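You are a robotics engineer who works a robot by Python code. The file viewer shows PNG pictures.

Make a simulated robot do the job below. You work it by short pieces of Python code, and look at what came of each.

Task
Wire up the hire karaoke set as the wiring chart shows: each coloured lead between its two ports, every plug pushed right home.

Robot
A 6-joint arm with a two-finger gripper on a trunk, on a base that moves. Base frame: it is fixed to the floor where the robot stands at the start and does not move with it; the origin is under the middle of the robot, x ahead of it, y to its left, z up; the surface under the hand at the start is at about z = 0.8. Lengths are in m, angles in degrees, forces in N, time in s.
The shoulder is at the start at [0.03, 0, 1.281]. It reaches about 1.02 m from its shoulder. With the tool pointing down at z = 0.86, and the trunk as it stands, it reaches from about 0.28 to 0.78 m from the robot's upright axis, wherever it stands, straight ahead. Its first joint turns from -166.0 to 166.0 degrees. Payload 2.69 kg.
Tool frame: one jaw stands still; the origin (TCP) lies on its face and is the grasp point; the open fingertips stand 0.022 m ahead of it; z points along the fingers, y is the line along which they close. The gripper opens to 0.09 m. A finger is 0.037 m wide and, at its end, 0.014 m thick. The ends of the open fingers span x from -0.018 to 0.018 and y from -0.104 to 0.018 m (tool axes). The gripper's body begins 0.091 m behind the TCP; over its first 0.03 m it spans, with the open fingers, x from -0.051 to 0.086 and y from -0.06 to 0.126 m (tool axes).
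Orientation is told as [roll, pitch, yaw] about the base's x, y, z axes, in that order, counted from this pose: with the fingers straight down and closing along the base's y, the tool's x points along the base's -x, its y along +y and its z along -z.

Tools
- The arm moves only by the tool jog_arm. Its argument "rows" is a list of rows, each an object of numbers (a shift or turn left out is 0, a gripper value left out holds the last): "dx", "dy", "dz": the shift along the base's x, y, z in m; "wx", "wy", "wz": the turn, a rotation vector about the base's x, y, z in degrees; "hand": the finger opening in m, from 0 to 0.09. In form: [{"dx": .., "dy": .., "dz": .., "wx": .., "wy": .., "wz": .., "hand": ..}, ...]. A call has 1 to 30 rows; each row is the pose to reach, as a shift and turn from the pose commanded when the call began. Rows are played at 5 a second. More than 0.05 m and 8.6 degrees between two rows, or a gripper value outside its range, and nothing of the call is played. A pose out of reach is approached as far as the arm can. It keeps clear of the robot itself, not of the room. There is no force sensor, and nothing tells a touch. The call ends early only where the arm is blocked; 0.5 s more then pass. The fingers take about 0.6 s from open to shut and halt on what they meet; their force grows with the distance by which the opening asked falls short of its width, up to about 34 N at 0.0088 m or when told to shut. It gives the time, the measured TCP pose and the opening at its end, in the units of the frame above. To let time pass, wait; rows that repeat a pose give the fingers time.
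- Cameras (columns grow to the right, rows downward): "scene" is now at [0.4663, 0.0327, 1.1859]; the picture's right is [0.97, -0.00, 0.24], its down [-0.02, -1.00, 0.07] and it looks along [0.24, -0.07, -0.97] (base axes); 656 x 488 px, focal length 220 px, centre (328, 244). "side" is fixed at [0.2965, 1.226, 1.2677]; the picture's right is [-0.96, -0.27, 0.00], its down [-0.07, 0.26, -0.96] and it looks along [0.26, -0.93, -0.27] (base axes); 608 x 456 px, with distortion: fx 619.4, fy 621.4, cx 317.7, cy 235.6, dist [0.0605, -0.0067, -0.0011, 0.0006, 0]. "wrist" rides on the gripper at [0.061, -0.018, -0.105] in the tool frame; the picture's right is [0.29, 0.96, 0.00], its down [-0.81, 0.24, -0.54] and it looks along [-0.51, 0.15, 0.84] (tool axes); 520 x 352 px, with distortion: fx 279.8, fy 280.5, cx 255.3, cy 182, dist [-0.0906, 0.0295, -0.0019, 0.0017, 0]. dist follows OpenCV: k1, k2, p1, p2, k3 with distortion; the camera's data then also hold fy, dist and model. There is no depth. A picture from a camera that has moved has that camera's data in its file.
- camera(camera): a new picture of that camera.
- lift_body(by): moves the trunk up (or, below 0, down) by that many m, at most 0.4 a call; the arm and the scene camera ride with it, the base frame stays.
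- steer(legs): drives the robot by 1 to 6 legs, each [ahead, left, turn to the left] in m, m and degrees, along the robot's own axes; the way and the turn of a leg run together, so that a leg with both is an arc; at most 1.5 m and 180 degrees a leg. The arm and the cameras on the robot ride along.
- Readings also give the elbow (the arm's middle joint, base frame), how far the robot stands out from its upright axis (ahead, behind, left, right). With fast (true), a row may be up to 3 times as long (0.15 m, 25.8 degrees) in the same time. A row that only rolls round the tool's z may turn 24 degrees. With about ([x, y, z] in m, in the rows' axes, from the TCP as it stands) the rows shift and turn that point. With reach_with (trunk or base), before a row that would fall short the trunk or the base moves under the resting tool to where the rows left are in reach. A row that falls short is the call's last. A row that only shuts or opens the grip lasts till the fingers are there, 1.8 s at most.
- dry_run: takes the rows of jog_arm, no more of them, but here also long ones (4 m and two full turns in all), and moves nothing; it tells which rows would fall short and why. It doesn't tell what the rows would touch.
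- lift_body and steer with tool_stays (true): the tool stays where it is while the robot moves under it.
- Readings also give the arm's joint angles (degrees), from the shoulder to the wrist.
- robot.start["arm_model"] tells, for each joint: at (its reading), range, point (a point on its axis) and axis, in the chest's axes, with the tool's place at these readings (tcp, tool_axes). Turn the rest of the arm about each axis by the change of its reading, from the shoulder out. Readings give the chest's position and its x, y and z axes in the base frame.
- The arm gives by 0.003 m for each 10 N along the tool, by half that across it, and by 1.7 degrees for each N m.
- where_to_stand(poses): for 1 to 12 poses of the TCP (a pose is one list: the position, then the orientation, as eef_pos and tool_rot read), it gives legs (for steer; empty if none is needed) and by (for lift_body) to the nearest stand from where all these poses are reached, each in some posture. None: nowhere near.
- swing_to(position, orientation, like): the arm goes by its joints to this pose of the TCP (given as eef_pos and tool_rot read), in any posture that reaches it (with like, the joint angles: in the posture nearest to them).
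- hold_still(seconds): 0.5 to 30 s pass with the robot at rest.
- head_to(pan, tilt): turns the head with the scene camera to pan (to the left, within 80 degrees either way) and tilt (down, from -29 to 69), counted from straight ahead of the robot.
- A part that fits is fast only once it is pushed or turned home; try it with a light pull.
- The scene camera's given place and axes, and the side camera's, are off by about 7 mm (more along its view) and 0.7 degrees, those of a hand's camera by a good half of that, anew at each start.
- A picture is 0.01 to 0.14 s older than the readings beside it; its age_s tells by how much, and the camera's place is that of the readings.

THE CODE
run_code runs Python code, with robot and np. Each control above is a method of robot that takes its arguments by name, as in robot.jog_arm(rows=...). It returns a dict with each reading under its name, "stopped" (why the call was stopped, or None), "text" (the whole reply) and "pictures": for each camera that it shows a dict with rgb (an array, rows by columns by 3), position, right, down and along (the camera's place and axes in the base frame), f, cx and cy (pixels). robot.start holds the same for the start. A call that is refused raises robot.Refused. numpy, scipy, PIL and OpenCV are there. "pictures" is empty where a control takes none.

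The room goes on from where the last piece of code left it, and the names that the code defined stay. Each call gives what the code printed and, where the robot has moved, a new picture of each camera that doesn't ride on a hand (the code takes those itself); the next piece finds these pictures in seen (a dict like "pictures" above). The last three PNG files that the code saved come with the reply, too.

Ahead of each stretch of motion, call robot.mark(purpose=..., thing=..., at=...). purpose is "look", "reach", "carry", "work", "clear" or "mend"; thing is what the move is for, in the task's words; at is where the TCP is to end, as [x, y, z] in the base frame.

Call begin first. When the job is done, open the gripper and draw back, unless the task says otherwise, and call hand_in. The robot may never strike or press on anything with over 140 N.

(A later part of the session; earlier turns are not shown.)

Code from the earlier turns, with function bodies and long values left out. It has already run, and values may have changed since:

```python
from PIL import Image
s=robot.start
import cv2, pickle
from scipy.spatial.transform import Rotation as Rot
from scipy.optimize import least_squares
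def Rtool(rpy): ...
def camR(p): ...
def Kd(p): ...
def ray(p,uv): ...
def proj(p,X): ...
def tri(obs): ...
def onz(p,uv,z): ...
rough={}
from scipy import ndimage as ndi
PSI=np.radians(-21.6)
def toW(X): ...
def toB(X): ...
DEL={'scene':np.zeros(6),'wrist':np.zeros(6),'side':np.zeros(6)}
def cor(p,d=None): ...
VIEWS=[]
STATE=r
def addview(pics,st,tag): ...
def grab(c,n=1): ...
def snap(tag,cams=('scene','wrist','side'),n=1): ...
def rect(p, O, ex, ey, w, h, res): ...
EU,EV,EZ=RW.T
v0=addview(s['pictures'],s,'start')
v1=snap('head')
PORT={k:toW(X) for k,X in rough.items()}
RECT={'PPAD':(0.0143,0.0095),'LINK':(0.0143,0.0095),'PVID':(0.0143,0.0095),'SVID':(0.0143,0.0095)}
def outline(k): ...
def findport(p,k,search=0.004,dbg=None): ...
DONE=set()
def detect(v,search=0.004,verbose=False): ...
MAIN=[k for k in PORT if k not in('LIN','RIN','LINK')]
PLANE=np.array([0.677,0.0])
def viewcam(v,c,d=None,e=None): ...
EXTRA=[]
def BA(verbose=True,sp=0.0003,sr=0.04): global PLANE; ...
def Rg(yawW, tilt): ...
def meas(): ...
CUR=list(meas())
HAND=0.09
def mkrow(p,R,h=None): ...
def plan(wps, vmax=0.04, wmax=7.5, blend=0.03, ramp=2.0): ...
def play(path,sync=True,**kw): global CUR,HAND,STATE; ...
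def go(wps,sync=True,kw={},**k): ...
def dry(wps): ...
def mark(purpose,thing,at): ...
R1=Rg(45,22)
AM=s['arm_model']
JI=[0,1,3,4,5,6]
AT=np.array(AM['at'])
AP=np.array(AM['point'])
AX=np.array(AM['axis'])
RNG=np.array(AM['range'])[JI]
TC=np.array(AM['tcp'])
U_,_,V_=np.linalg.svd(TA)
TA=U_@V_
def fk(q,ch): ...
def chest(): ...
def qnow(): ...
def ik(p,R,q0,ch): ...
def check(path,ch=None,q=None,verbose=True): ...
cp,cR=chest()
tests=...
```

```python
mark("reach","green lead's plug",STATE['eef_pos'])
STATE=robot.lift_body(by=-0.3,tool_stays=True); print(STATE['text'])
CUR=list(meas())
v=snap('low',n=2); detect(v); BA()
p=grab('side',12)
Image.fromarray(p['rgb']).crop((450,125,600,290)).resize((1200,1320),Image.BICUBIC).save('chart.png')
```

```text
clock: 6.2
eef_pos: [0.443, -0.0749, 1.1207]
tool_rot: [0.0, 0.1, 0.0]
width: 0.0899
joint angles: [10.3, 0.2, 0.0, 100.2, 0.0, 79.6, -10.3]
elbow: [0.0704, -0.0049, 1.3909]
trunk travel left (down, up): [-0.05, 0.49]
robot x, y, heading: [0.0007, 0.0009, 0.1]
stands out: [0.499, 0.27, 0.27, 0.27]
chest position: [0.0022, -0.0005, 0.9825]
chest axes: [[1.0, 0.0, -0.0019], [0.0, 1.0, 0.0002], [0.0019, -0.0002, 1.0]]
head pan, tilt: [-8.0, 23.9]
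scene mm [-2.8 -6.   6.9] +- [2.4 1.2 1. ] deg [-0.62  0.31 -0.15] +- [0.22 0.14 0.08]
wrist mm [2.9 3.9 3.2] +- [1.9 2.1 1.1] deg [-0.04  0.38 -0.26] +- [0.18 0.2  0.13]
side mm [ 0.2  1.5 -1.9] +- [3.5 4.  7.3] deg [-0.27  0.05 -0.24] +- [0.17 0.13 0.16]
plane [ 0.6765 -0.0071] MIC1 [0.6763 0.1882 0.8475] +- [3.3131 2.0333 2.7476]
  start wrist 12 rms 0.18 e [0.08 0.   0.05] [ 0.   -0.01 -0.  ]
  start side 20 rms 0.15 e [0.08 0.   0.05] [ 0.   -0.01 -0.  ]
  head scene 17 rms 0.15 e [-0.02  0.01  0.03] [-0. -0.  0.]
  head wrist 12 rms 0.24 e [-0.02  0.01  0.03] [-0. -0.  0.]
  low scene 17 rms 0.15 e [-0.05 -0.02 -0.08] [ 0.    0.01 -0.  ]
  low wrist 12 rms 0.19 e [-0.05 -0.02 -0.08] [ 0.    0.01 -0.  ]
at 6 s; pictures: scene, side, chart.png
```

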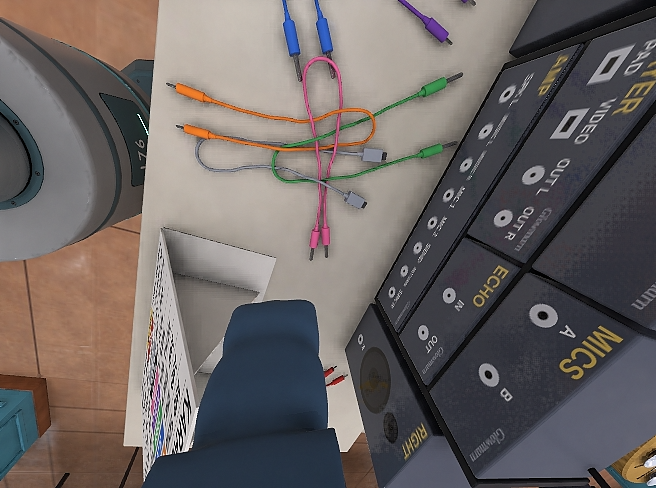

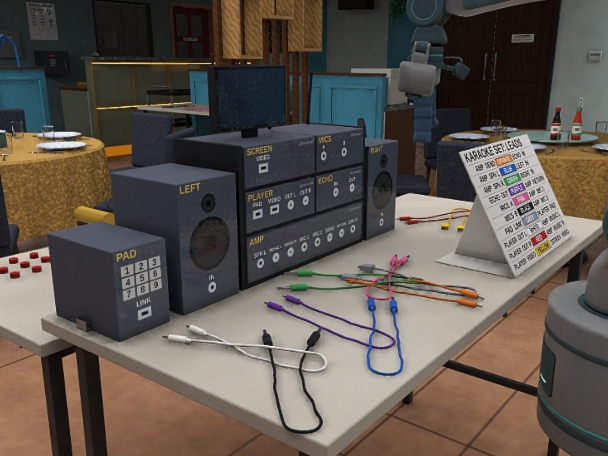

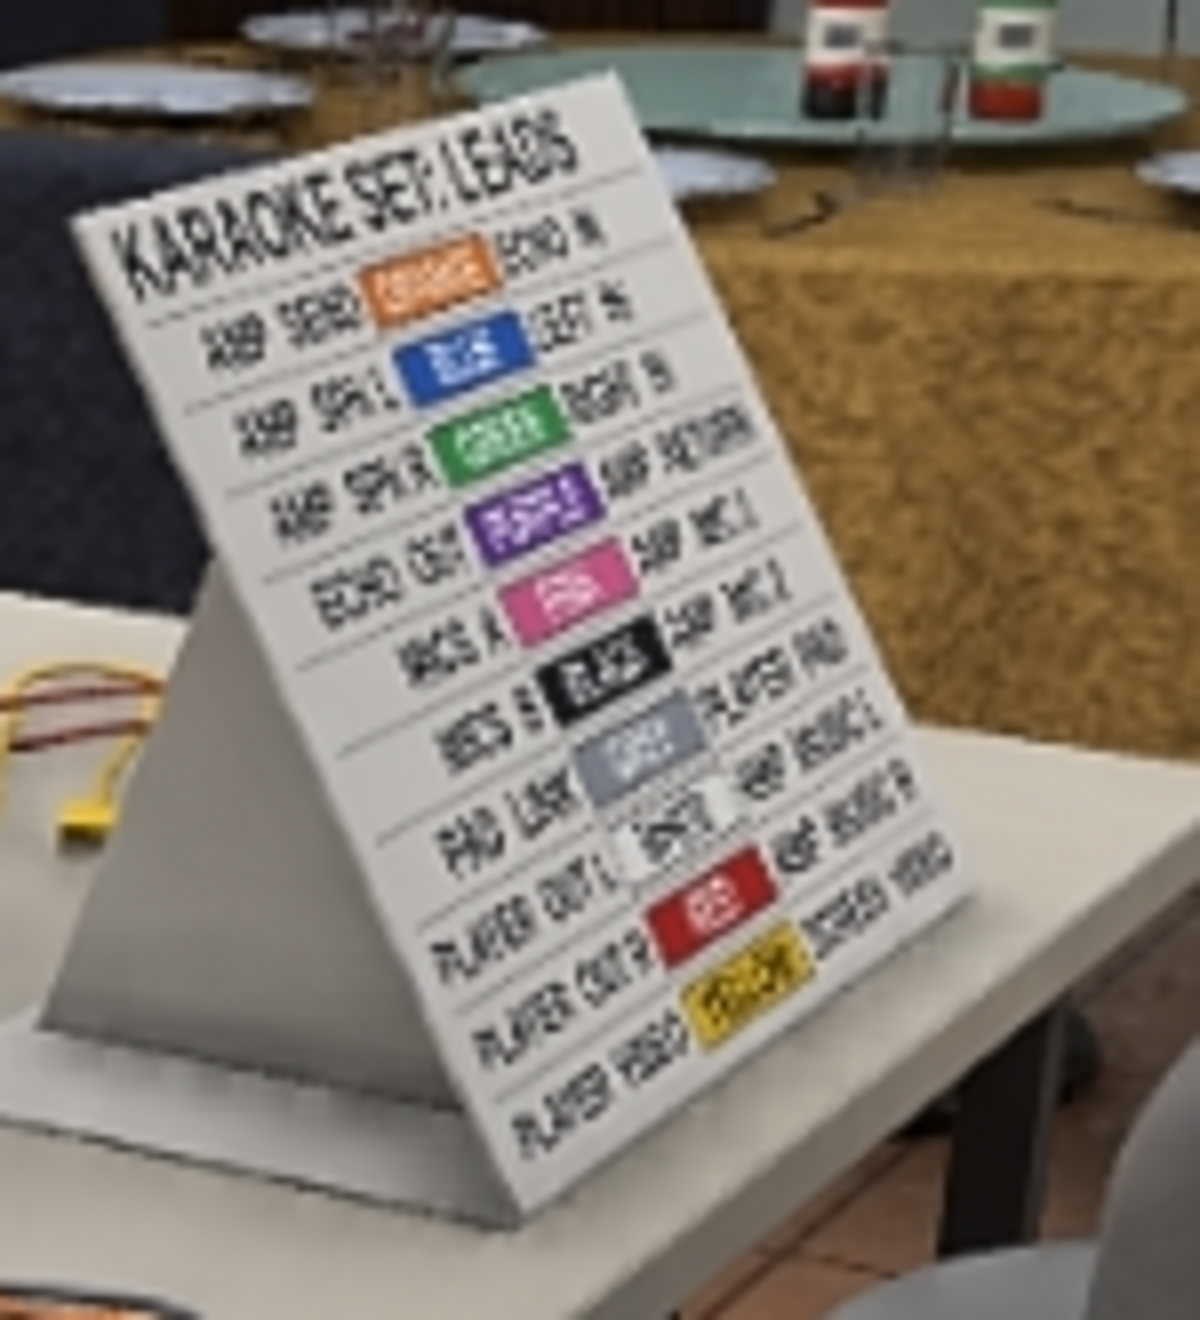

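```python
src=np.float32([[72,218],[612,70],[980,900],[523,1215]])/8+np.float32([450,125])-0.5
M=cv2.getPerspectiveTransform(src,np.float32([[0,0],[700,0],[700,560],[0,560]]))
Image.fromarray(cv2.warpPerspective(p['rgb'],M,(700,560),flags=cv2.INTER_LANCZOS4)).save('chart.png')
ZT=0.797
def topview(v,c,cu,cv_,w=0.2,h=0.2,res=0.00025,z=None,grid=0.02):
    z=ZT+0.007 if z is None else z
    im=np.ascontiguousarray(rect(viewcam(v,c),toB([cu,cv_,z]),-EV,-EU,w,h,res)); H,W=im.shape[:2]
    if grid:
        for vv in np.arange(np.ceil((cv_-w/2)/grid),np.floor((cv_+w/2)/grid)+1)*grid:
            x=int(round(W//2-(vv-cv_)/res)); cv2.line(im,(x,0),(x,10),(255,255,0),1); cv2.putText(im,'%d'%round(vv*1000),(x-12,22),0,0.38,(255,255,0),1)
            for uu in np.arange(np.ceil((cu-h/2)/grid),np.floor((cu+h/2)/grid)+1)*grid:
                y=int(round(H//2-(uu-cu)/res)); cv2.drawMarker(im,(x,y),(255,255,0),0,4,1)
        for uu in np.arange(np.ceil((cu-h/2)/grid),np.floor((cu+h/2)/grid)+1)*grid:
            y=int(round(H//2-(uu-cu)/res)); cv2.putText(im,'%d'%round(uu*1000),(2,y+4),0,0.38,(255,255,0),1)
    return im
def save(im,n): Image.fromarray(im).save(n)
def big(p,k=2): return cv2.resize(p['rgb'],None,fx=k,fy=k,interpolation=cv2.INTER_CUBIC)
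R1=Rg(45,22); tgt=toB([0.545,0.29,0.925])
path=plan([(tgt,R1,0.034)]); ok,_=check(path)
if ok:
    mark("reach","green lead's first plug",toB([0.585,0.32,0.825])); play(path)
    v=snap('g1hover',n=2); detect(v,0.007); BA(); detect(v); BA()
    save(big(v['pics']['wrist']),'w.png')
    save(np.hstack([topview(v,c,0.59,0.31) for c in('scene','wrist')]),'t.png')
```

```text
OK rows 10 err 0.0000 min [ -4.   0. 100.   0.  32. -30.] max [ 10.  21. 107.  14.  80. -10.] step [2. 3. 2. 2. 6. 4.]
t 9.1 W [0.5424 0.289  0.9256] err mm [-2.6 -1.   0.6] deg [ 0.1 -0.1 -0.3] width 0.0337 j [-4.0, 20.4, 0.0, 107.9, 13.7, 31.4, -29.5]
scene mm [-2.9 -6.   7.3] +- [1.2 0.8 0.6] deg [-0.67  0.31 -0.15] +- [0.12 0.1  0.06]
wrist mm [3.2 1.1 2.3] +- [1.1 1.1 0.8] deg [-0.27  0.26 -0.39] +- [0.11 0.12 0.09]
side mm [ 1.5 -0.1 -4.9] +- [2.5 3.  2.9] deg [-0.39 -0.03 -0.28] +- [0.12 0.11 0.1 ]
plane [ 0.6778 -0.0104] MIC1 [0.6775 0.188  0.8457] +- [1.355  1.1097 1.0249]
  head scene 17 rms 0.29 e [-0.03  0.03  0.05] [-0.   -0.    0.01]
  head wrist 12 rms 0.32 e [-0.03  0.03  0.05] [-0.   -0.    0.01]
  low scene 17 rms 0.29 e [-0.07  0.01 -0.07] [0. 0. 0.]
  low wrist 12 rms 0.26 e [-0.07  0.01 -0.07] [0. 0. 0.]
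  g1hover scene 6 rms 0.24 e [-0.03 -0.07 -0.03] [-0.    0.   -0.01]
  g1hover wrist 2 rms 0.95 e [-0.03 -0.07 -0.03] [-0.    0.   -0.01]
scene mm [-2.9 -6.   7.3] +- [1.2 0.8 0.6] deg [-0.67  0.31 -0.15] +- [0.12 0.1  0.06]
wrist mm [3.3 1.1 2.3] +- [1.1 1.1 0.8] deg [-0.28  0.26 -0.39] +- [0.11 0.12 0.09]
side mm [ 1.6 -0.2 -4.9] +- [2.5 3.  2.9] deg [-0.39 -0.03 -0.28] +- [0.12 0.11 0.1 ]
plane [ 0.6778 -0.0105] MIC1 [0.6775 0.188  0.8457] +- [1.3544 1.1094 1.0245]
  head scene 17 rms 0.30 e [-0.03  0.04  0.05] [-0.   -0.    0.01]
  head wrist 12 rms 0.32 e [-0.03  0.04  0.05] [-0.   -0.    0.01]
  low scene 17 rms 0.29 e [-0.07  0.01 -0.07] [0. 0. 0.]
  low wrist 12 rms 0.26 e [-0.07  0.01 -0.07] [0. 0. 0.]
  g1hover scene 6 rms 0.24 e [-0.04 -0.07 -0.03] [-0.    0.   -0.01]
  g1hover wrist 2 rms 0.83 e [-0.04 -0.07 -0.03] [-0.    0.   -0.01]
at 9 s; pictures: scene, side, chart.png, w.png, t.png
```

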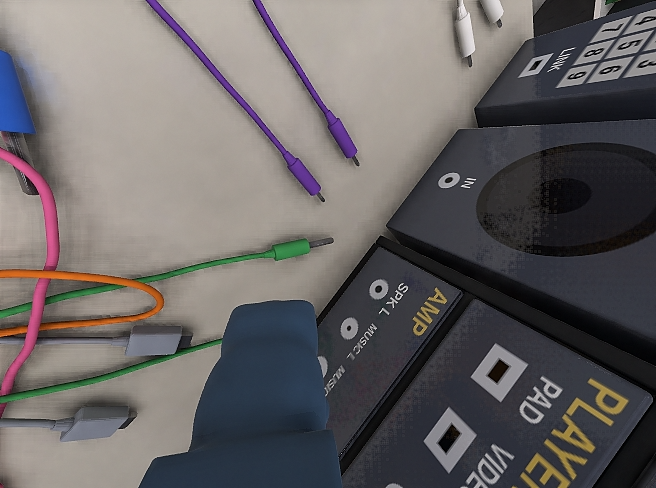

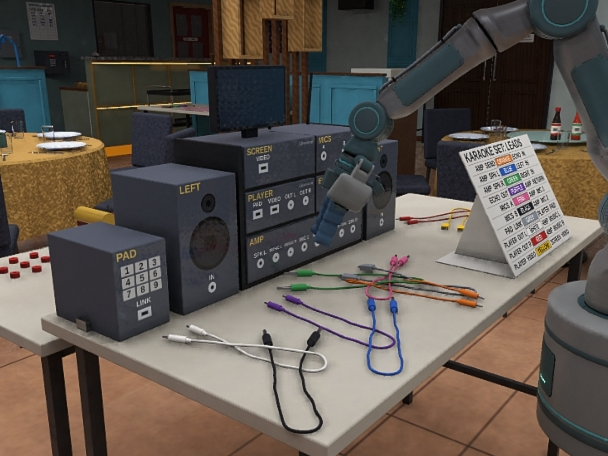

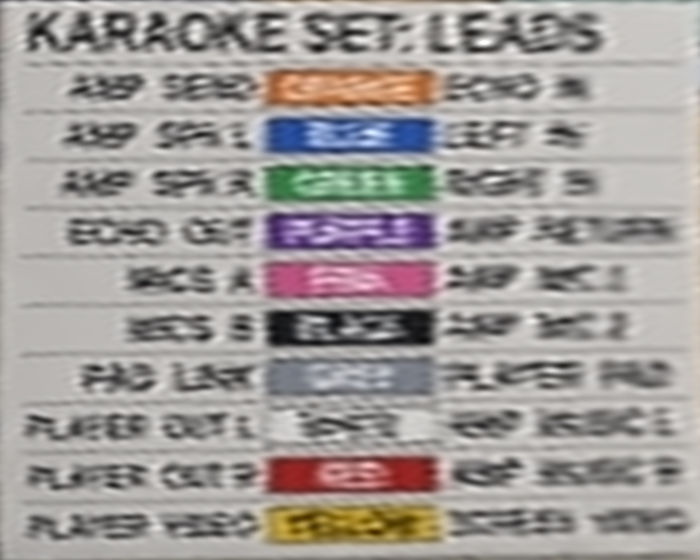

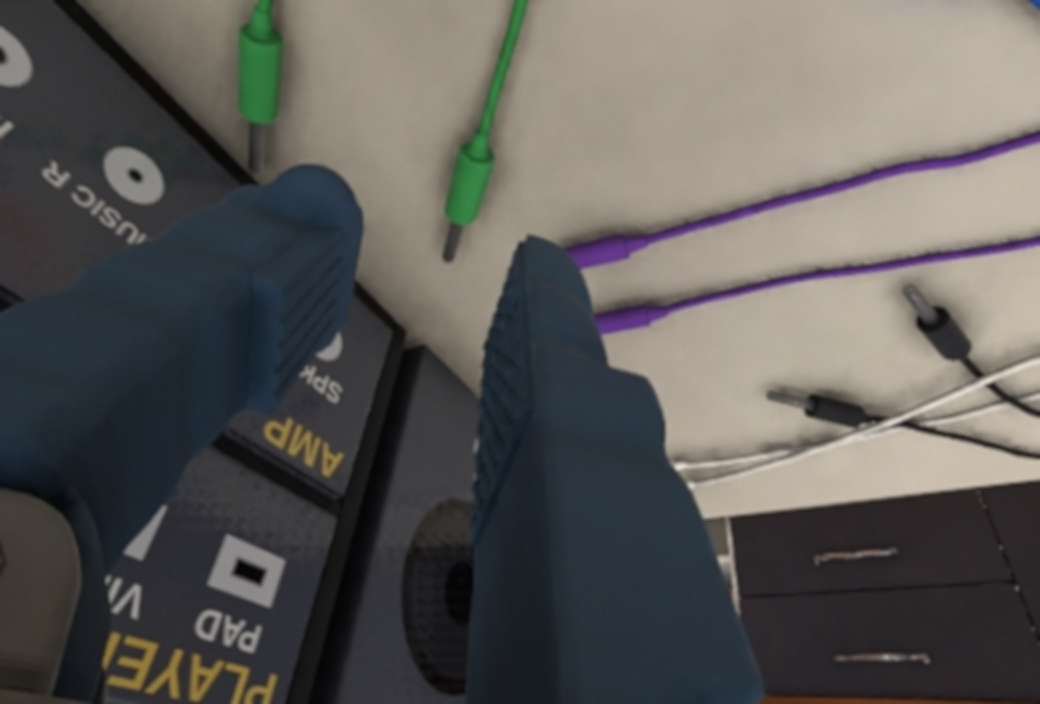

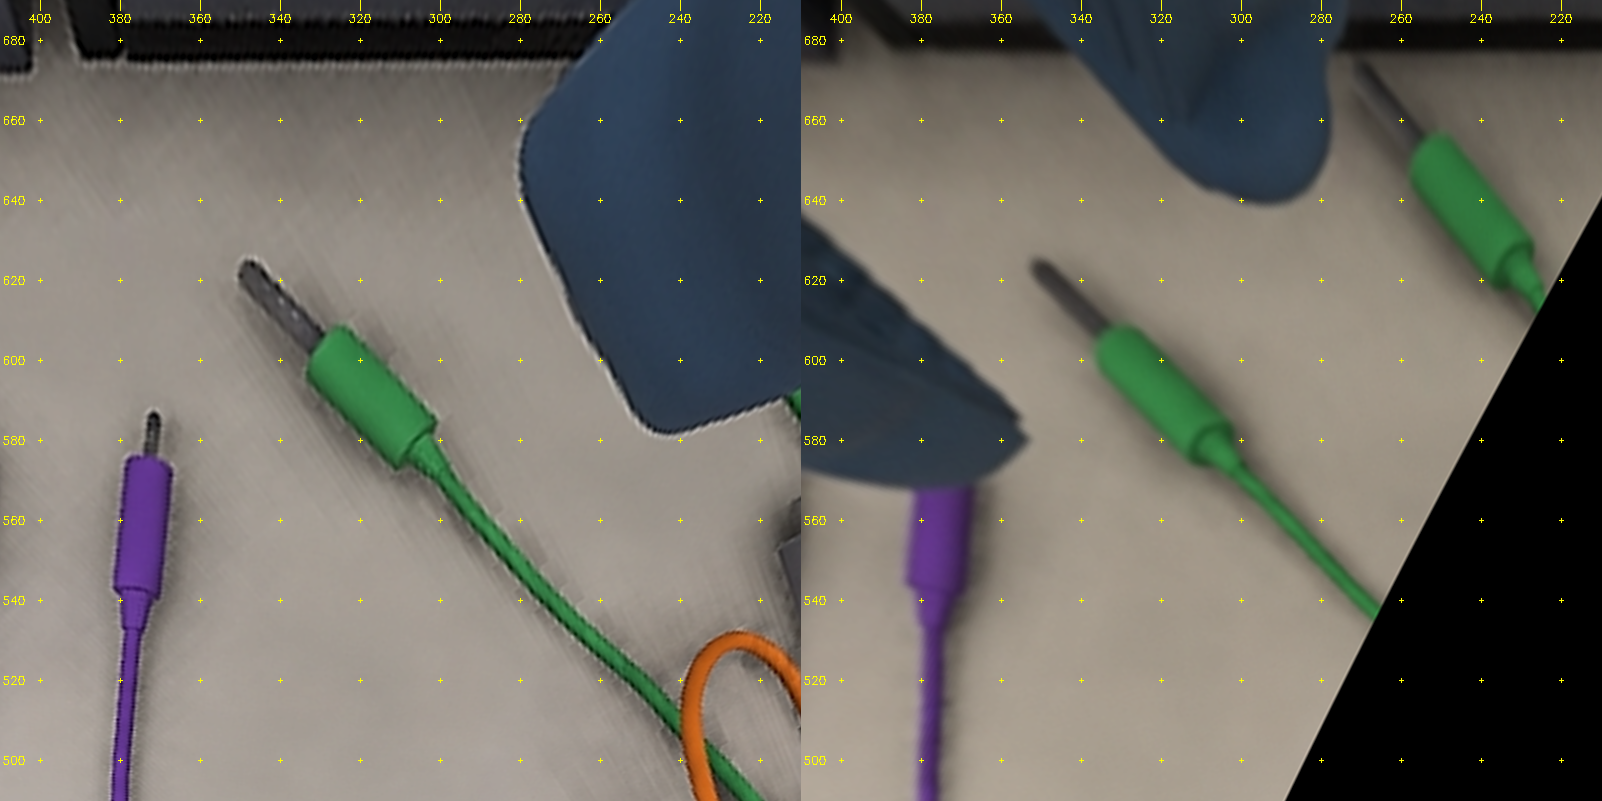

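```python
def toolcam(v,c):
    q=viewcam(v,c,e=np.zeros(6)); q['position']=v['R'].T@(q['position']-v['pos'])
    for a_ in('right','down','along'): q[a_]=v['R'].T@q[a_]
    return q
def onplane(q,uv,ax,val):
    d=ray(q,uv); t=(val-q['position'][ax])/d[:,ax]; return q['position']+d*t[:,None]
pw=grab('wrist',10); v['pics']['wrist']['rgb']=pw['rgb']
qw=toolcam(v,'wrist'); qs=toolcam(v,'scene'); print(qw['position'],qs['position'])
def gam(im,g=0.55): return (255*(im/255.)**g).astype(np.uint8)
im=gam(cv2.resize(pw['rgb'][60:300,60:340],None,fx=5,fy=5,interpolation=cv2.INTER_CUBIC))
def draw(im,q,pts,col,k=1,o=(0,0),closed=True):
    uv=(proj(q,pts)-o+0.5)*k-0.5; cv2.polylines(im,[np.round(uv*8).astype(np.int32)],closed,col,1,cv2.LINE_AA,3)
draw(im,qw,[[.018,0,.022],[-.018,0,.022],[-.018,0,-.022],[.018,0,-.022]],(255,255,0),5,(60,60))
draw(im,qw,[[.018,-.0337,.022],[-.018,-.0337,.022],[-.018,-.0337,-.022],[.018,-.0337,-.022]],(255,0,0),5,(60,60))
save(im,'a.png')
for nm,uv,x in [('padbase near',(283,285),.018),('padtip near',(358,225),.018),('padbase far',(275,405),-.018),('padtip far',(352,300),-.018),('round',(320,165),.018),('fix near',(527,238),.018),('fix far',(485,345),-.018),('fix base near',(530,402),.018),('fix base far',(473,540),-.018)]:
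    print(nm,[ (onplane(qw,np.array(uv)/2-0.25,0,x*f_)[0]*1e3).round(1) for f_ in(1,0.8,0.6)])
im=gam(rect(qs,[0,0,0],np.array([-1.,0,0]),np.array([0,0,1.]),0.12,0.1,0.00015)); H,W=im.shape[:2]
cv2.rectangle(im,(W//2-120,H//2-147),(W//2+120,H//2+147),(255,255,0),1); save(np.ascontiguousarray(im),'b.png')
ps=grab('side',8); save(gam(cv2.resize(ps['rgb'][90:260,290:420],None,fx=7,fy=7,interpolation=cv2.INTER_CUBIC),0.7),'c.png')
```

```text
[ 0.0591 -0.014  -0.1042] [-0.0125  0.0762 -0.0545]
padbase near [array([ 18. , -35.5, -31.6]), array([ 14.4, -37.3, -25.2]), array([ 10.8, -39.2, -18.9])]
padtip near [array([ 18. , -31.4,  -2.1]), array([ 14.4, -33. ,   6.9]), array([ 10.8, -34.5,  15.8])]
padbase far [array([-18. , -39.5, -15.8]), array([-14.4, -38.4, -19.9]), array([-10.8, -37.2, -24. ])]
padtip far [array([-18. , -35.8,  33.8]), array([-14.4, -34.7,  27.4]), array([-10.8, -33.7,  20.9])]
round [array([ 18. , -47.3,  26.9]), array([ 14.4, -50.2,  38.4]), array([ 10.8, -53.1,  49.9])]
fix near [array([18. ,  2.7, 18.2]), array([14.4,  4.1, 29. ]), array([10.8,  5.6, 39.7])]
fix far [array([-18. ,   2.5,  28.6]), array([-14.4,   1.7,  22.4]), array([-10.8,   1. ,  16.2])]
fix base near [array([ 18. ,   1.4, -44.8]), array([ 14.4,   2.7, -39.6]), array([ 10.8,   4.1, -34.4])]
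fix base far [array([-18. ,   2.9, -38.5]), array([-14.4,   2.1, -41.6]), array([-10.8,   1.3, -44.7])]
at 9 s; pictures: a.png, b.png, c.png
```

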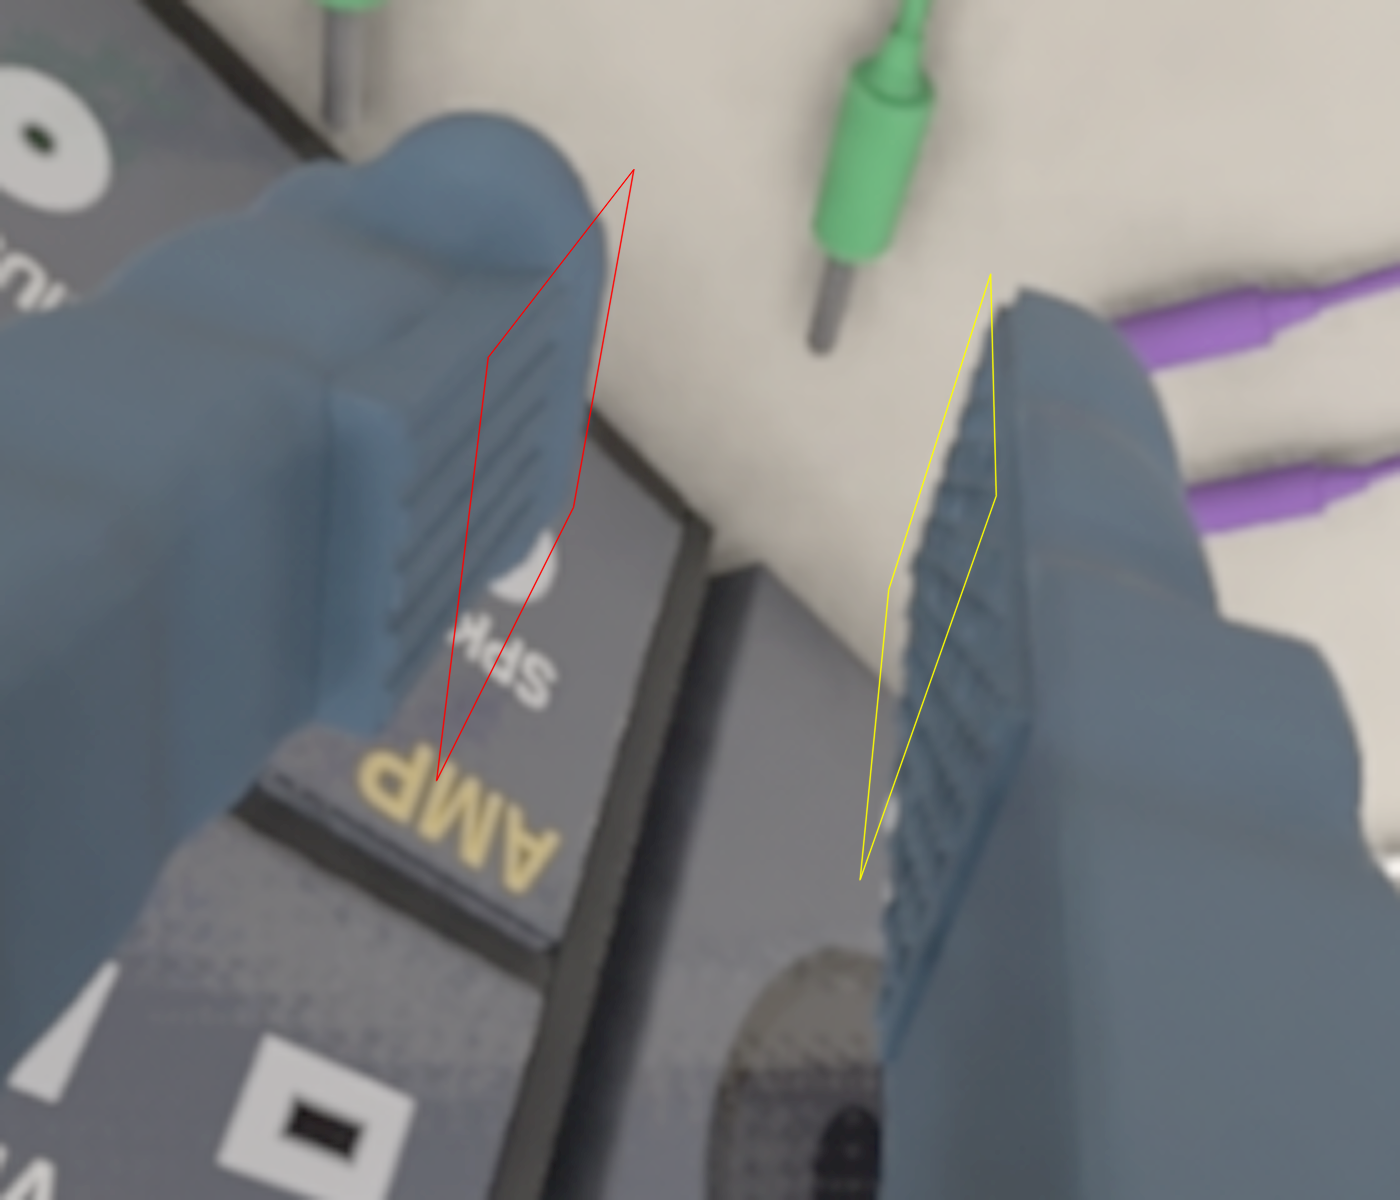

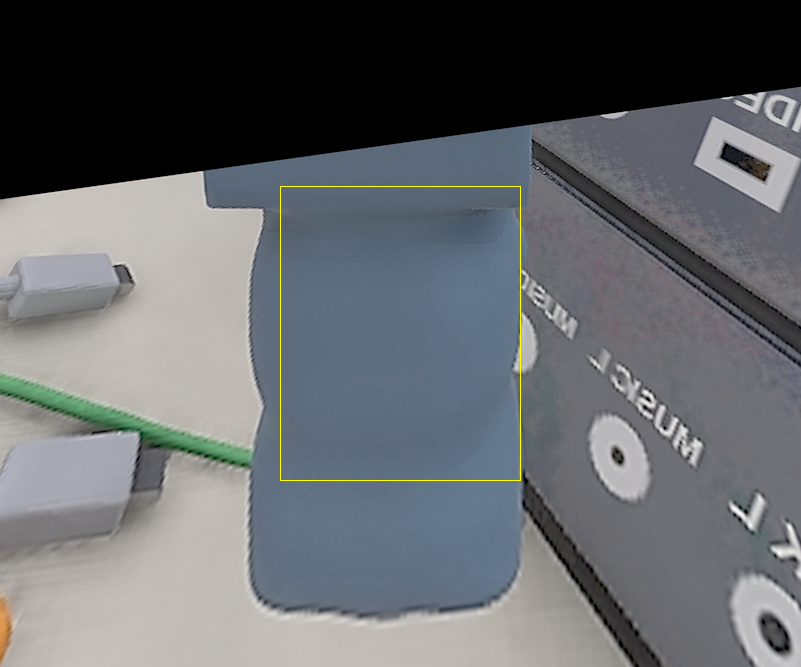

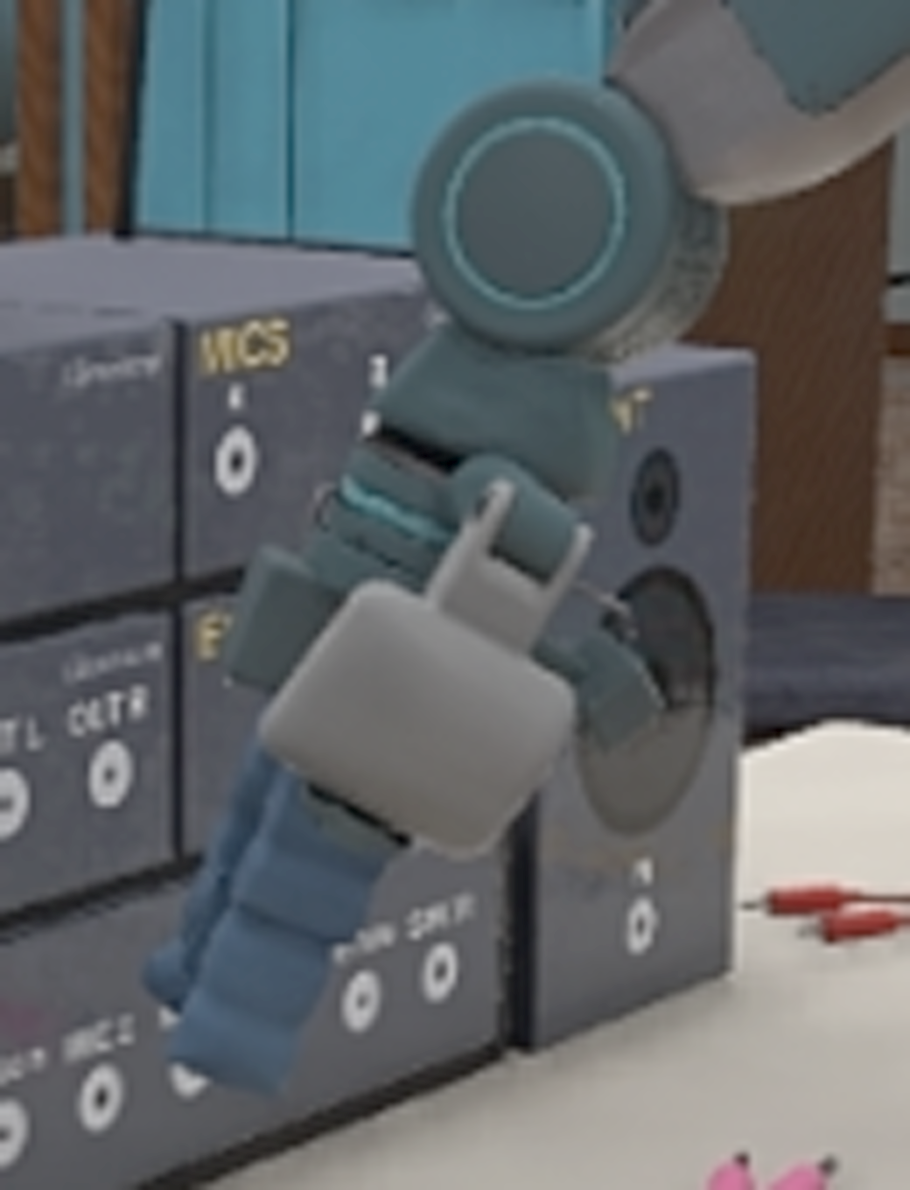

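```python
DIM={'jack':dict(R=0.007,L=0.034,r=0.0031,l=0.026),'rca':dict(R=0.006,L=0.033,r=0.0017,l=0.011)}
def axis(yaw,pitch):
    a=np.radians(yaw)+PSI; b=np.radians(pitch); return np.array([np.cos(a)*np.cos(b),np.sin(a)*np.cos(b),np.sin(b)])
def plugpts(C,O,a,D):
    # silhouette points and points a little outside of them; kind 0 body side,1 shoulder,2 pin side,3 tip,4 rear
    w=C-O; sc_=w@a; n=w-sc_*a; dist=np.linalg.norm(n); n/=dist; m=np.cross(a,n); Pp=[];T=[];Oo=[];kind=[]
    def add(p,t,o,k): Pp.append(p);T.append(t);Oo.append(o);kind.append(k)
    for rad,ss,k in((D['R'],np.linspace(-D['L']+0.003,-0.003,12),0),(D['r'],np.linspace(0.004,D['l']-D['r']-0.0005,10 if D['l']>0.02 else 5),2)):
        al=np.arccos(rad/dist)
        for sg in(1,-1):
            e=np.cos(al)*n+sg*np.sin(al)*m
            for s_ in ss: add(O+a*s_+rad*e,a,e,k)
    for th in np.radians([-55,-40,-25,0,25,40,55]):
        e=np.cos(th)*n*(1 if sc_<0 else -1)+np.sin(th)*m; t=np.cross(a,e)
        add(O+D['R']*e,t,a,1)
    cen=O+a*(D['l']-D['r']); w2=C-cen; w2/=np.linalg.norm(w2); a2=a-(a@w2)*w2; a2/=np.linalg.norm(a2); m2=np.cross(w2,a2)
    for th in np.radians([-50,-25,0,25,50]):
        e=np.cos(th)*a2+np.sin(th)*m2; add(cen+D['r']*e,np.cross(w2,e),e,3)
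    return np.array(Pp),np.array(T),np.array(Oo),np.array(kind)
def boxpts(C,O,a,D,roll=0):
    y=np.cross(EZ,a); y/=np.linalg.norm(y); z=np.cross(a,y); y,z=np.cos(roll)*y+np.sin(roll)*z,np.cos(roll)*z-np.sin(roll)*y
    A=[a,y,z]; Pp=[];T=[];Oo=[];kind=[]
    for cen,h,kk in((O-a*D['L']/2,[D['L']/2,D['W']/2,D['H']/2],0),(O+a*D['l']/2,[D['l']/2,D['w']/2,D['h']/2],2)):
        for i in range(3):
            j,k=(i+1)%3,(i+2)%3
            for sj in(1,-1):
                for sk in(1,-1):
                    mid=cen+sj*h[j]*A[j]+sk*h[k]*A[k]; vj=(C-mid)@A[j]*sj>0; vk=(C-mid)@A[k]*sk>0
                    if vj==vk: continue
                    rear=i!=0 and (mid-cen)@a<0
                    if rear and kk==2: continue
                    for t in np.linspace(-0.7,0.7,8 if kk==0 else 5):
                        p_=mid+t*h[i]*A[i]
                        if kk==2:
                            lam=np.linspace(0,0.03,40)[:,None]*(C-p_)/np.linalg.norm(C-p_)+p_-(O-a*D['L']/2)
                            if ((abs(lam@a)<D['L']/2+0.001)&(abs(lam@y)<D['W']/2+0.001)&(abs(lam@z)<D['H']/2+0.001)).any():
                                Pp.append(p_);T.append(A[i]);Oo.append(sj*A[j]+sk*A[k]);kind.append(-1); continue
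                        Pp.append(p_);T.append(A[i]);Oo.append(sj*A[j]+sk*A[k]);kind.append(4 if rear else kk+(i!=0))
    return np.array(Pp),np.array(T),np.array(Oo),np.array(kind)
def modelpts(C,O,a,D,roll=0): return boxpts(C,O,a,D,roll) if 'W' in D else plugpts(C,O,a,D)
def hidden(v,C,X,mg=0.0015):
    # is the sight line cut by a finger?
    Ct=v['R'].T@(C-v['pos']); Xt=(X-v['pos'])@v['R']; t=np.linspace(0.02,1,90)[None,:,None]; L=Ct+(Xt[:,None]-Ct)*t
    x,y,z=L[...,0],L[...,1],L[...,2]; w=v['width']
    f1=(abs(x)<0.0185+mg)&(z<0.022+mg)&(y>0.0005)&(y<0.02+mg)
    f2=(abs(x)<0.0185+mg)&(z<0.022+mg)&(y<-w-0.002+np.minimum(z-0.015,0)*0.12)&(y>-w-0.022)
    return (f1|f2).any(1)
def edges(img,uv,nrm,rng):
    t=np.arange(-rng-1,rng+1.01,0.2); Q=uv[:,None]+nrm[:,None]*t[None,:,None]; tg=nrm[:,::-1]*[1,-1]
    pr=sum(cv2.remap(img,(Q+tg[:,None]*o_)[...,0].astype(np.float32),(Q+tg[:,None]*o_)[...,1].astype(np.float32),cv2.INTER_CUBIC) for o_ in(-0.7,0,0.7))/3
    g=np.linalg.norm(ndi.gaussian_filter1d(pr,2.5,axis=1,order=1),axis=2)*5
    gw=g*np.exp(-0.5*(t/(rng*0.9))**2); gw[:,:5]=0; gw[:,-5:]=0; i=gw.argmax(1); ar=np.arange(len(i))
    for _ in range(4):
        i=np.clip(i+(g[ar,np.minimum(i+1,len(t)-1)]>g[ar,i])*1-(g[ar,np.maximum(i-1,0)]>g[ar,i])*1,1,len(t)-2)
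    a_,b_,c_=g[ar,i-1],g[ar,i],g[ar,i+1]; d=np.clip(0.5*(a_-c_)/np.minimum(a_-2*b_+c_,-1e-6),-1,1)
    return t[i]+d*0.2,b_
def feat(rgb):
    f_=rgb.astype(np.float32); m=f_.mean(2,keepdims=True); return np.ascontiguousarray(np.concatenate([m,1.3*(f_-m)],2))
def fitplug(vs,D,O0,yaw,pitch=0,prior=None,freedim=(),cams=('scene','wrist'),rngs=(0.003,0.002,0.0012,0.001),verbose=True,skip=()):
    # O0: shoulder in work frame; returns shoulder(W), yaw, pitch
    vs=vs if isinstance(vs,list) else [vs]; D=dict(D)
    x=np.r_[np.array(O0)*1e3,yaw,pitch,0.,[D[k]*1e3 for k in freedim]]; xi=x.copy()
    Q=[(v,viewcam(v,c),feat(v['pics'][c]['rgb'])) for v in vs for c in cams]
    def mod(x,q):
        DD=dict(D); DD.update({k:x[6+i]*1e-3 for i,k in enumerate(freedim)}); return modelpts(q['position'],toB(x[:3]*1e-3),axis(x[3],x[4]),DD,np.radians(x[5]))
    for rg in rngs:
        data=[]
        for v,q,img in Q:
            Pp,T,Oo,kind=mod(x,q); uv=proj(q,Pp); tg=proj(q,Pp+T*1e-4)-uv; tg/=np.linalg.norm(tg,axis=1,keepdims=True); nrm=tg[:,::-1]*[1,-1]
            pxmm=q['f']/np.linalg.norm(Pp.mean(0)-q['position'])*1e-3
            off,st=edges(img,uv,nrm,max(1.2,rg*1e3*pxmm)); H,W=img.shape[:2]
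            good=(st>3.5)&~hidden(v,q['position'],Pp)&(uv[:,0]>3)&(uv[:,0]<W-4)&(uv[:,1]>3)&(uv[:,1]<H-4)&(kind>=0)&~np.isin(kind,skip)
            data.append((q,uv+nrm*off[:,None],nrm,good,np.minimum(st/12,1),kind,Pp-toB(x[:3]*1e-3)))
        xr=x.copy()
        def res(x):
            out=[]
            for q,tuv,nrm,good,w,kind,rel in data:
                Pp=mod(x,q)[0]
                if len(Pp)!=len(tuv): Pp=rel+toB(x[:3]*1e-3)
                out.append((((proj(q,Pp)-tuv)*nrm).sum(1)*w/0.35)[good])
            return np.concatenate(out)
        def full(x):
            r_=res(x); r_=np.sign(r_)*np.sqrt(2.25*np.log1p(r_**2/2.25))
            return np.r_[r_,(x-xi)/np.r_[8,8,8,10,10,(3 if 'W' in D else 0.01),[3]*len(freedim)],prior(x) if prior else []]
        sol=least_squares(full,x,diff_step=None,x_scale=1.0,max_nfev=12); x=sol.x
    sd_=np.sqrt(np.diag(np.linalg.inv(sol.jac.T@sol.jac))); D.update({k:x[6+i]*1e-3 for i,k in enumerate(freedim)})
    r_=res(x)
    if verbose: print('plug',x.round(2),'sd',sd_.round(2),'n',[int(d[3].sum()) for d in data],'inl',int((abs(r_)<1.5).sum()),'/',len(r_))
    ims=[]
    for (v,q,img),d in zip(Q,data):
        Pp=mod(x,q)[0]; uv=proj(q,Pp); c0=proj(q,toB(x[:3]*1e-3)-axis(x[3],x[4])*0.004)[0]; pxmm=q['f']/np.linalg.norm(Pp.mean(0)-q['position'])*1e-3
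        hw=max(np.abs(uv-c0).max()*1.25,20); k=280/hw; M=np.float32([[k,0,280-k*c0[0]],[0,k,280-k*c0[1]]])
        im=gam(cv2.warpAffine(q['rgb'],M,(560,560),flags=cv2.INTER_CUBIC),0.75)
        for p_,t_,g_ in zip(uv,d[1],d[3]):
            cv2.circle(im,tuple(np.round((p_-c0)*k+280).astype(int)),2,(255,0,0) if g_ else (0,255,255),-1)
            if g_: cv2.circle(im,tuple(np.round((t_-c0)*k+280).astype(int)),1,(255,255,0),-1)
        ims.append(im)
    return dict(O=x[:3]*1e-3,yaw=x[3],pitch=x[4],roll=x[5],D=D,im=np.hstack(ims),sd=sd_)
f1=fitplug(v,DIM['jack'],[0.6035,0.329,0.803],44,freedim=('R','r','l'))
f2=fitplug(v,DIM['rca'],[0.575,0.373,0.803],-4,freedim=('R','r','l'),cams=('scene',),prior=lambda x:[(x[2]-f1['O'][2]*1e3+1)/0.1,x[4]/0.2])
save(f1['im'],'a.png'); save(f2['im'],'b.png')
```

```text
plug [600.75 328.53 805.36  44.32   0.09  -0.     7.27   3.04  30.13] sd [0.12 0.1  0.14 0.15 0.43 0.01 0.05 0.06 0.29] n [56, 56] inl 107 / 112
plug [572.95 372.72 804.36  -5.74   0.    -0.     5.88   1.69  13.57] sd [0.15 0.07 0.1  0.23 0.2  0.01 0.06 0.1  0.25] n [46] inl 46 / 46
at 9 s; pictures: a.png, b.png
```

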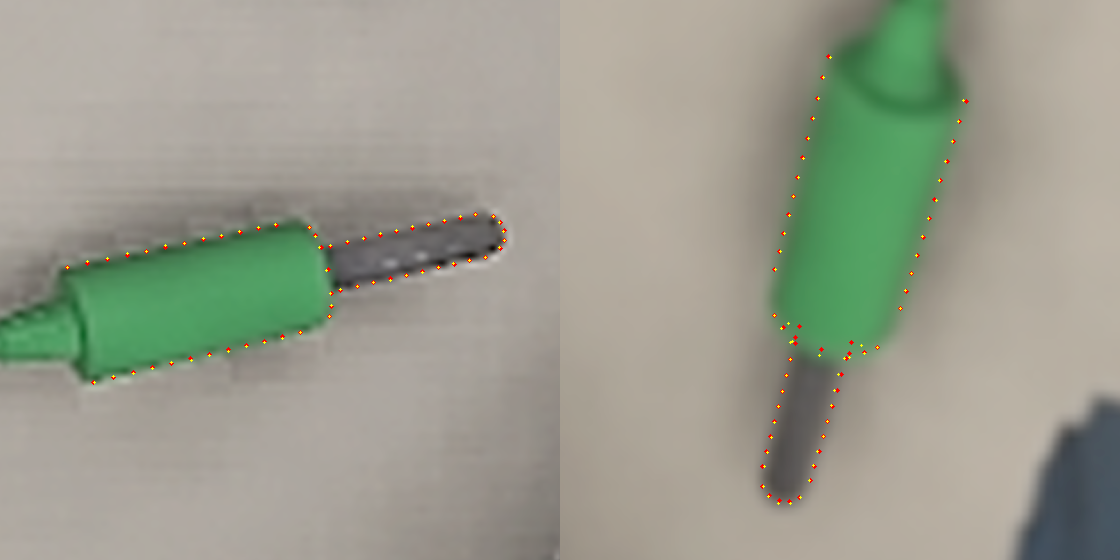

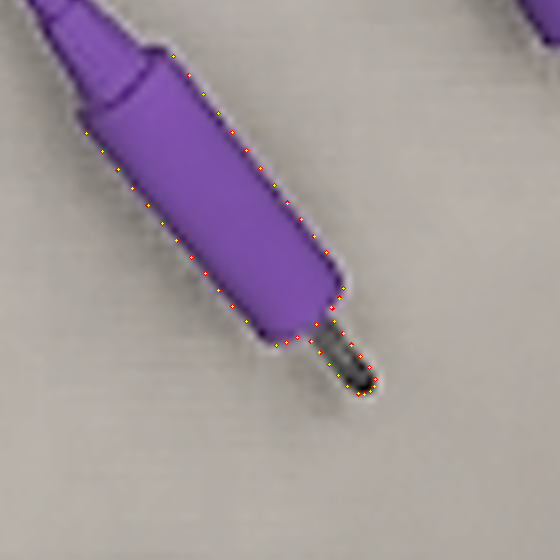

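```python
DIM['jack']=dict(R=0.00725,L=0.0315,r=0.0031,l=0.030); DIM['rca']=dict(R=0.006,L=0.031,r=0.0017,l=0.0135)
ZT=0.798; TILT=20
def grasp_pose(f,gap=0.003,c=0.0005,tilt=None,back=0.002):
    tilt=TILT if tilt is None else tilt; t=np.radians(tilt); D=f['D']; hw=D['W']/2 if 'W' in D else D['R']
    a=axis(f['yaw'],0); left=np.cross(EZ,a)
    p=toB(f['O'])-a*(0.018*np.cos(t)+0.022*np.sin(t)+back)+left*(hw+gap)
    p[2]=ZT+c+0.022*np.cos(t)+0.018*np.sin(t); return p,Rg(f['yaw'],tilt)
gp,gR=grasp_pose(f1); print(toW(gp))
path=plan([(gp+EZ*0.03,gR,0.030)],vmax=0.03); ok,_=check(path)
play(path)
v=snap('g1pre',n=2); detect(v,0.005); BA()
f1=fitplug(v,DIM['jack'],f1['O'],f1['yaw']); save(f1['im'],'a.png'); save(big(v['pics']['wrist']),'w.png')
f1b=fitplug(VIEWS[-2],DIM['jack'],f1['O'],f1['yaw'])
```

```text
[0.5747 0.3174 0.8253]
OK rows 5 err 0.0000 min [ -5.  20. 101.  13.  28. -30.] max [ -4.  32. 108.  14.  31. -27.] step [1. 4. 2. 0. 1. 1.]
t 10.7 W [0.5758 0.3176 0.8535] err mm [ 1.2  0.2 -1.8] deg [0.1 0.1 0.3] width 0.0294 j [-5.3, 31.7, 0.0, 101.6, 13.0, 28.1, -28.2]
scene mm [-2.8 -6.3  7.3] +- [1.2 0.8 0.6] deg [-0.65  0.3  -0.13] +- [0.11 0.1  0.06]
wrist mm [3.5 1.5 2.5] +- [1.1 1.1 0.8] deg [-0.24  0.26 -0.34] +- [0.1  0.11 0.09]
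side mm [ 1.   0.2 -6.2] +- [2.4 3.  2.4] deg [-0.39 -0.02 -0.27] +- [0.12 0.11 0.09]
plane [ 0.6778 -0.0096] MIC1 [0.6776 0.1882 0.8455] +- [1.3047 0.997  0.8919]
  low scene 17 rms 0.28 e [-0.07  0.01 -0.06] [0. 0. 0.]
  low wrist 12 rms 0.25 e [-0.07  0.01 -0.06] [0. 0. 0.]
  g1hover scene 6 rms 0.31 e [ 0.07 -0.06 -0.07] [ 0.    0.   -0.01]
  g1hover wrist 2 rms 1.20 e [ 0.07 -0.06 -0.07] [ 0.    0.   -0.01]
  g1pre scene 3 rms 0.22 e [-0.12  0.02  0.03] [-0. -0. -0.]
  g1pre wrist 1 rms 1.61 e [-0.12  0.02  0.03] [-0. -0. -0.]
plug [601.44 328.81 803.75  44.14   1.13   0.  ] sd [0.12 0.11 0.17 0.11 0.35 0.01] n [13, 56] inl 66 / 69
plug [600.66 328.92 805.46  44.3    0.13   0.  ] sd [0.12 0.09 0.14 0.14 0.35 0.01] n [56, 56] inl 107 / 112
at 11 s; pictures: scene, side, a.png, w.png
```

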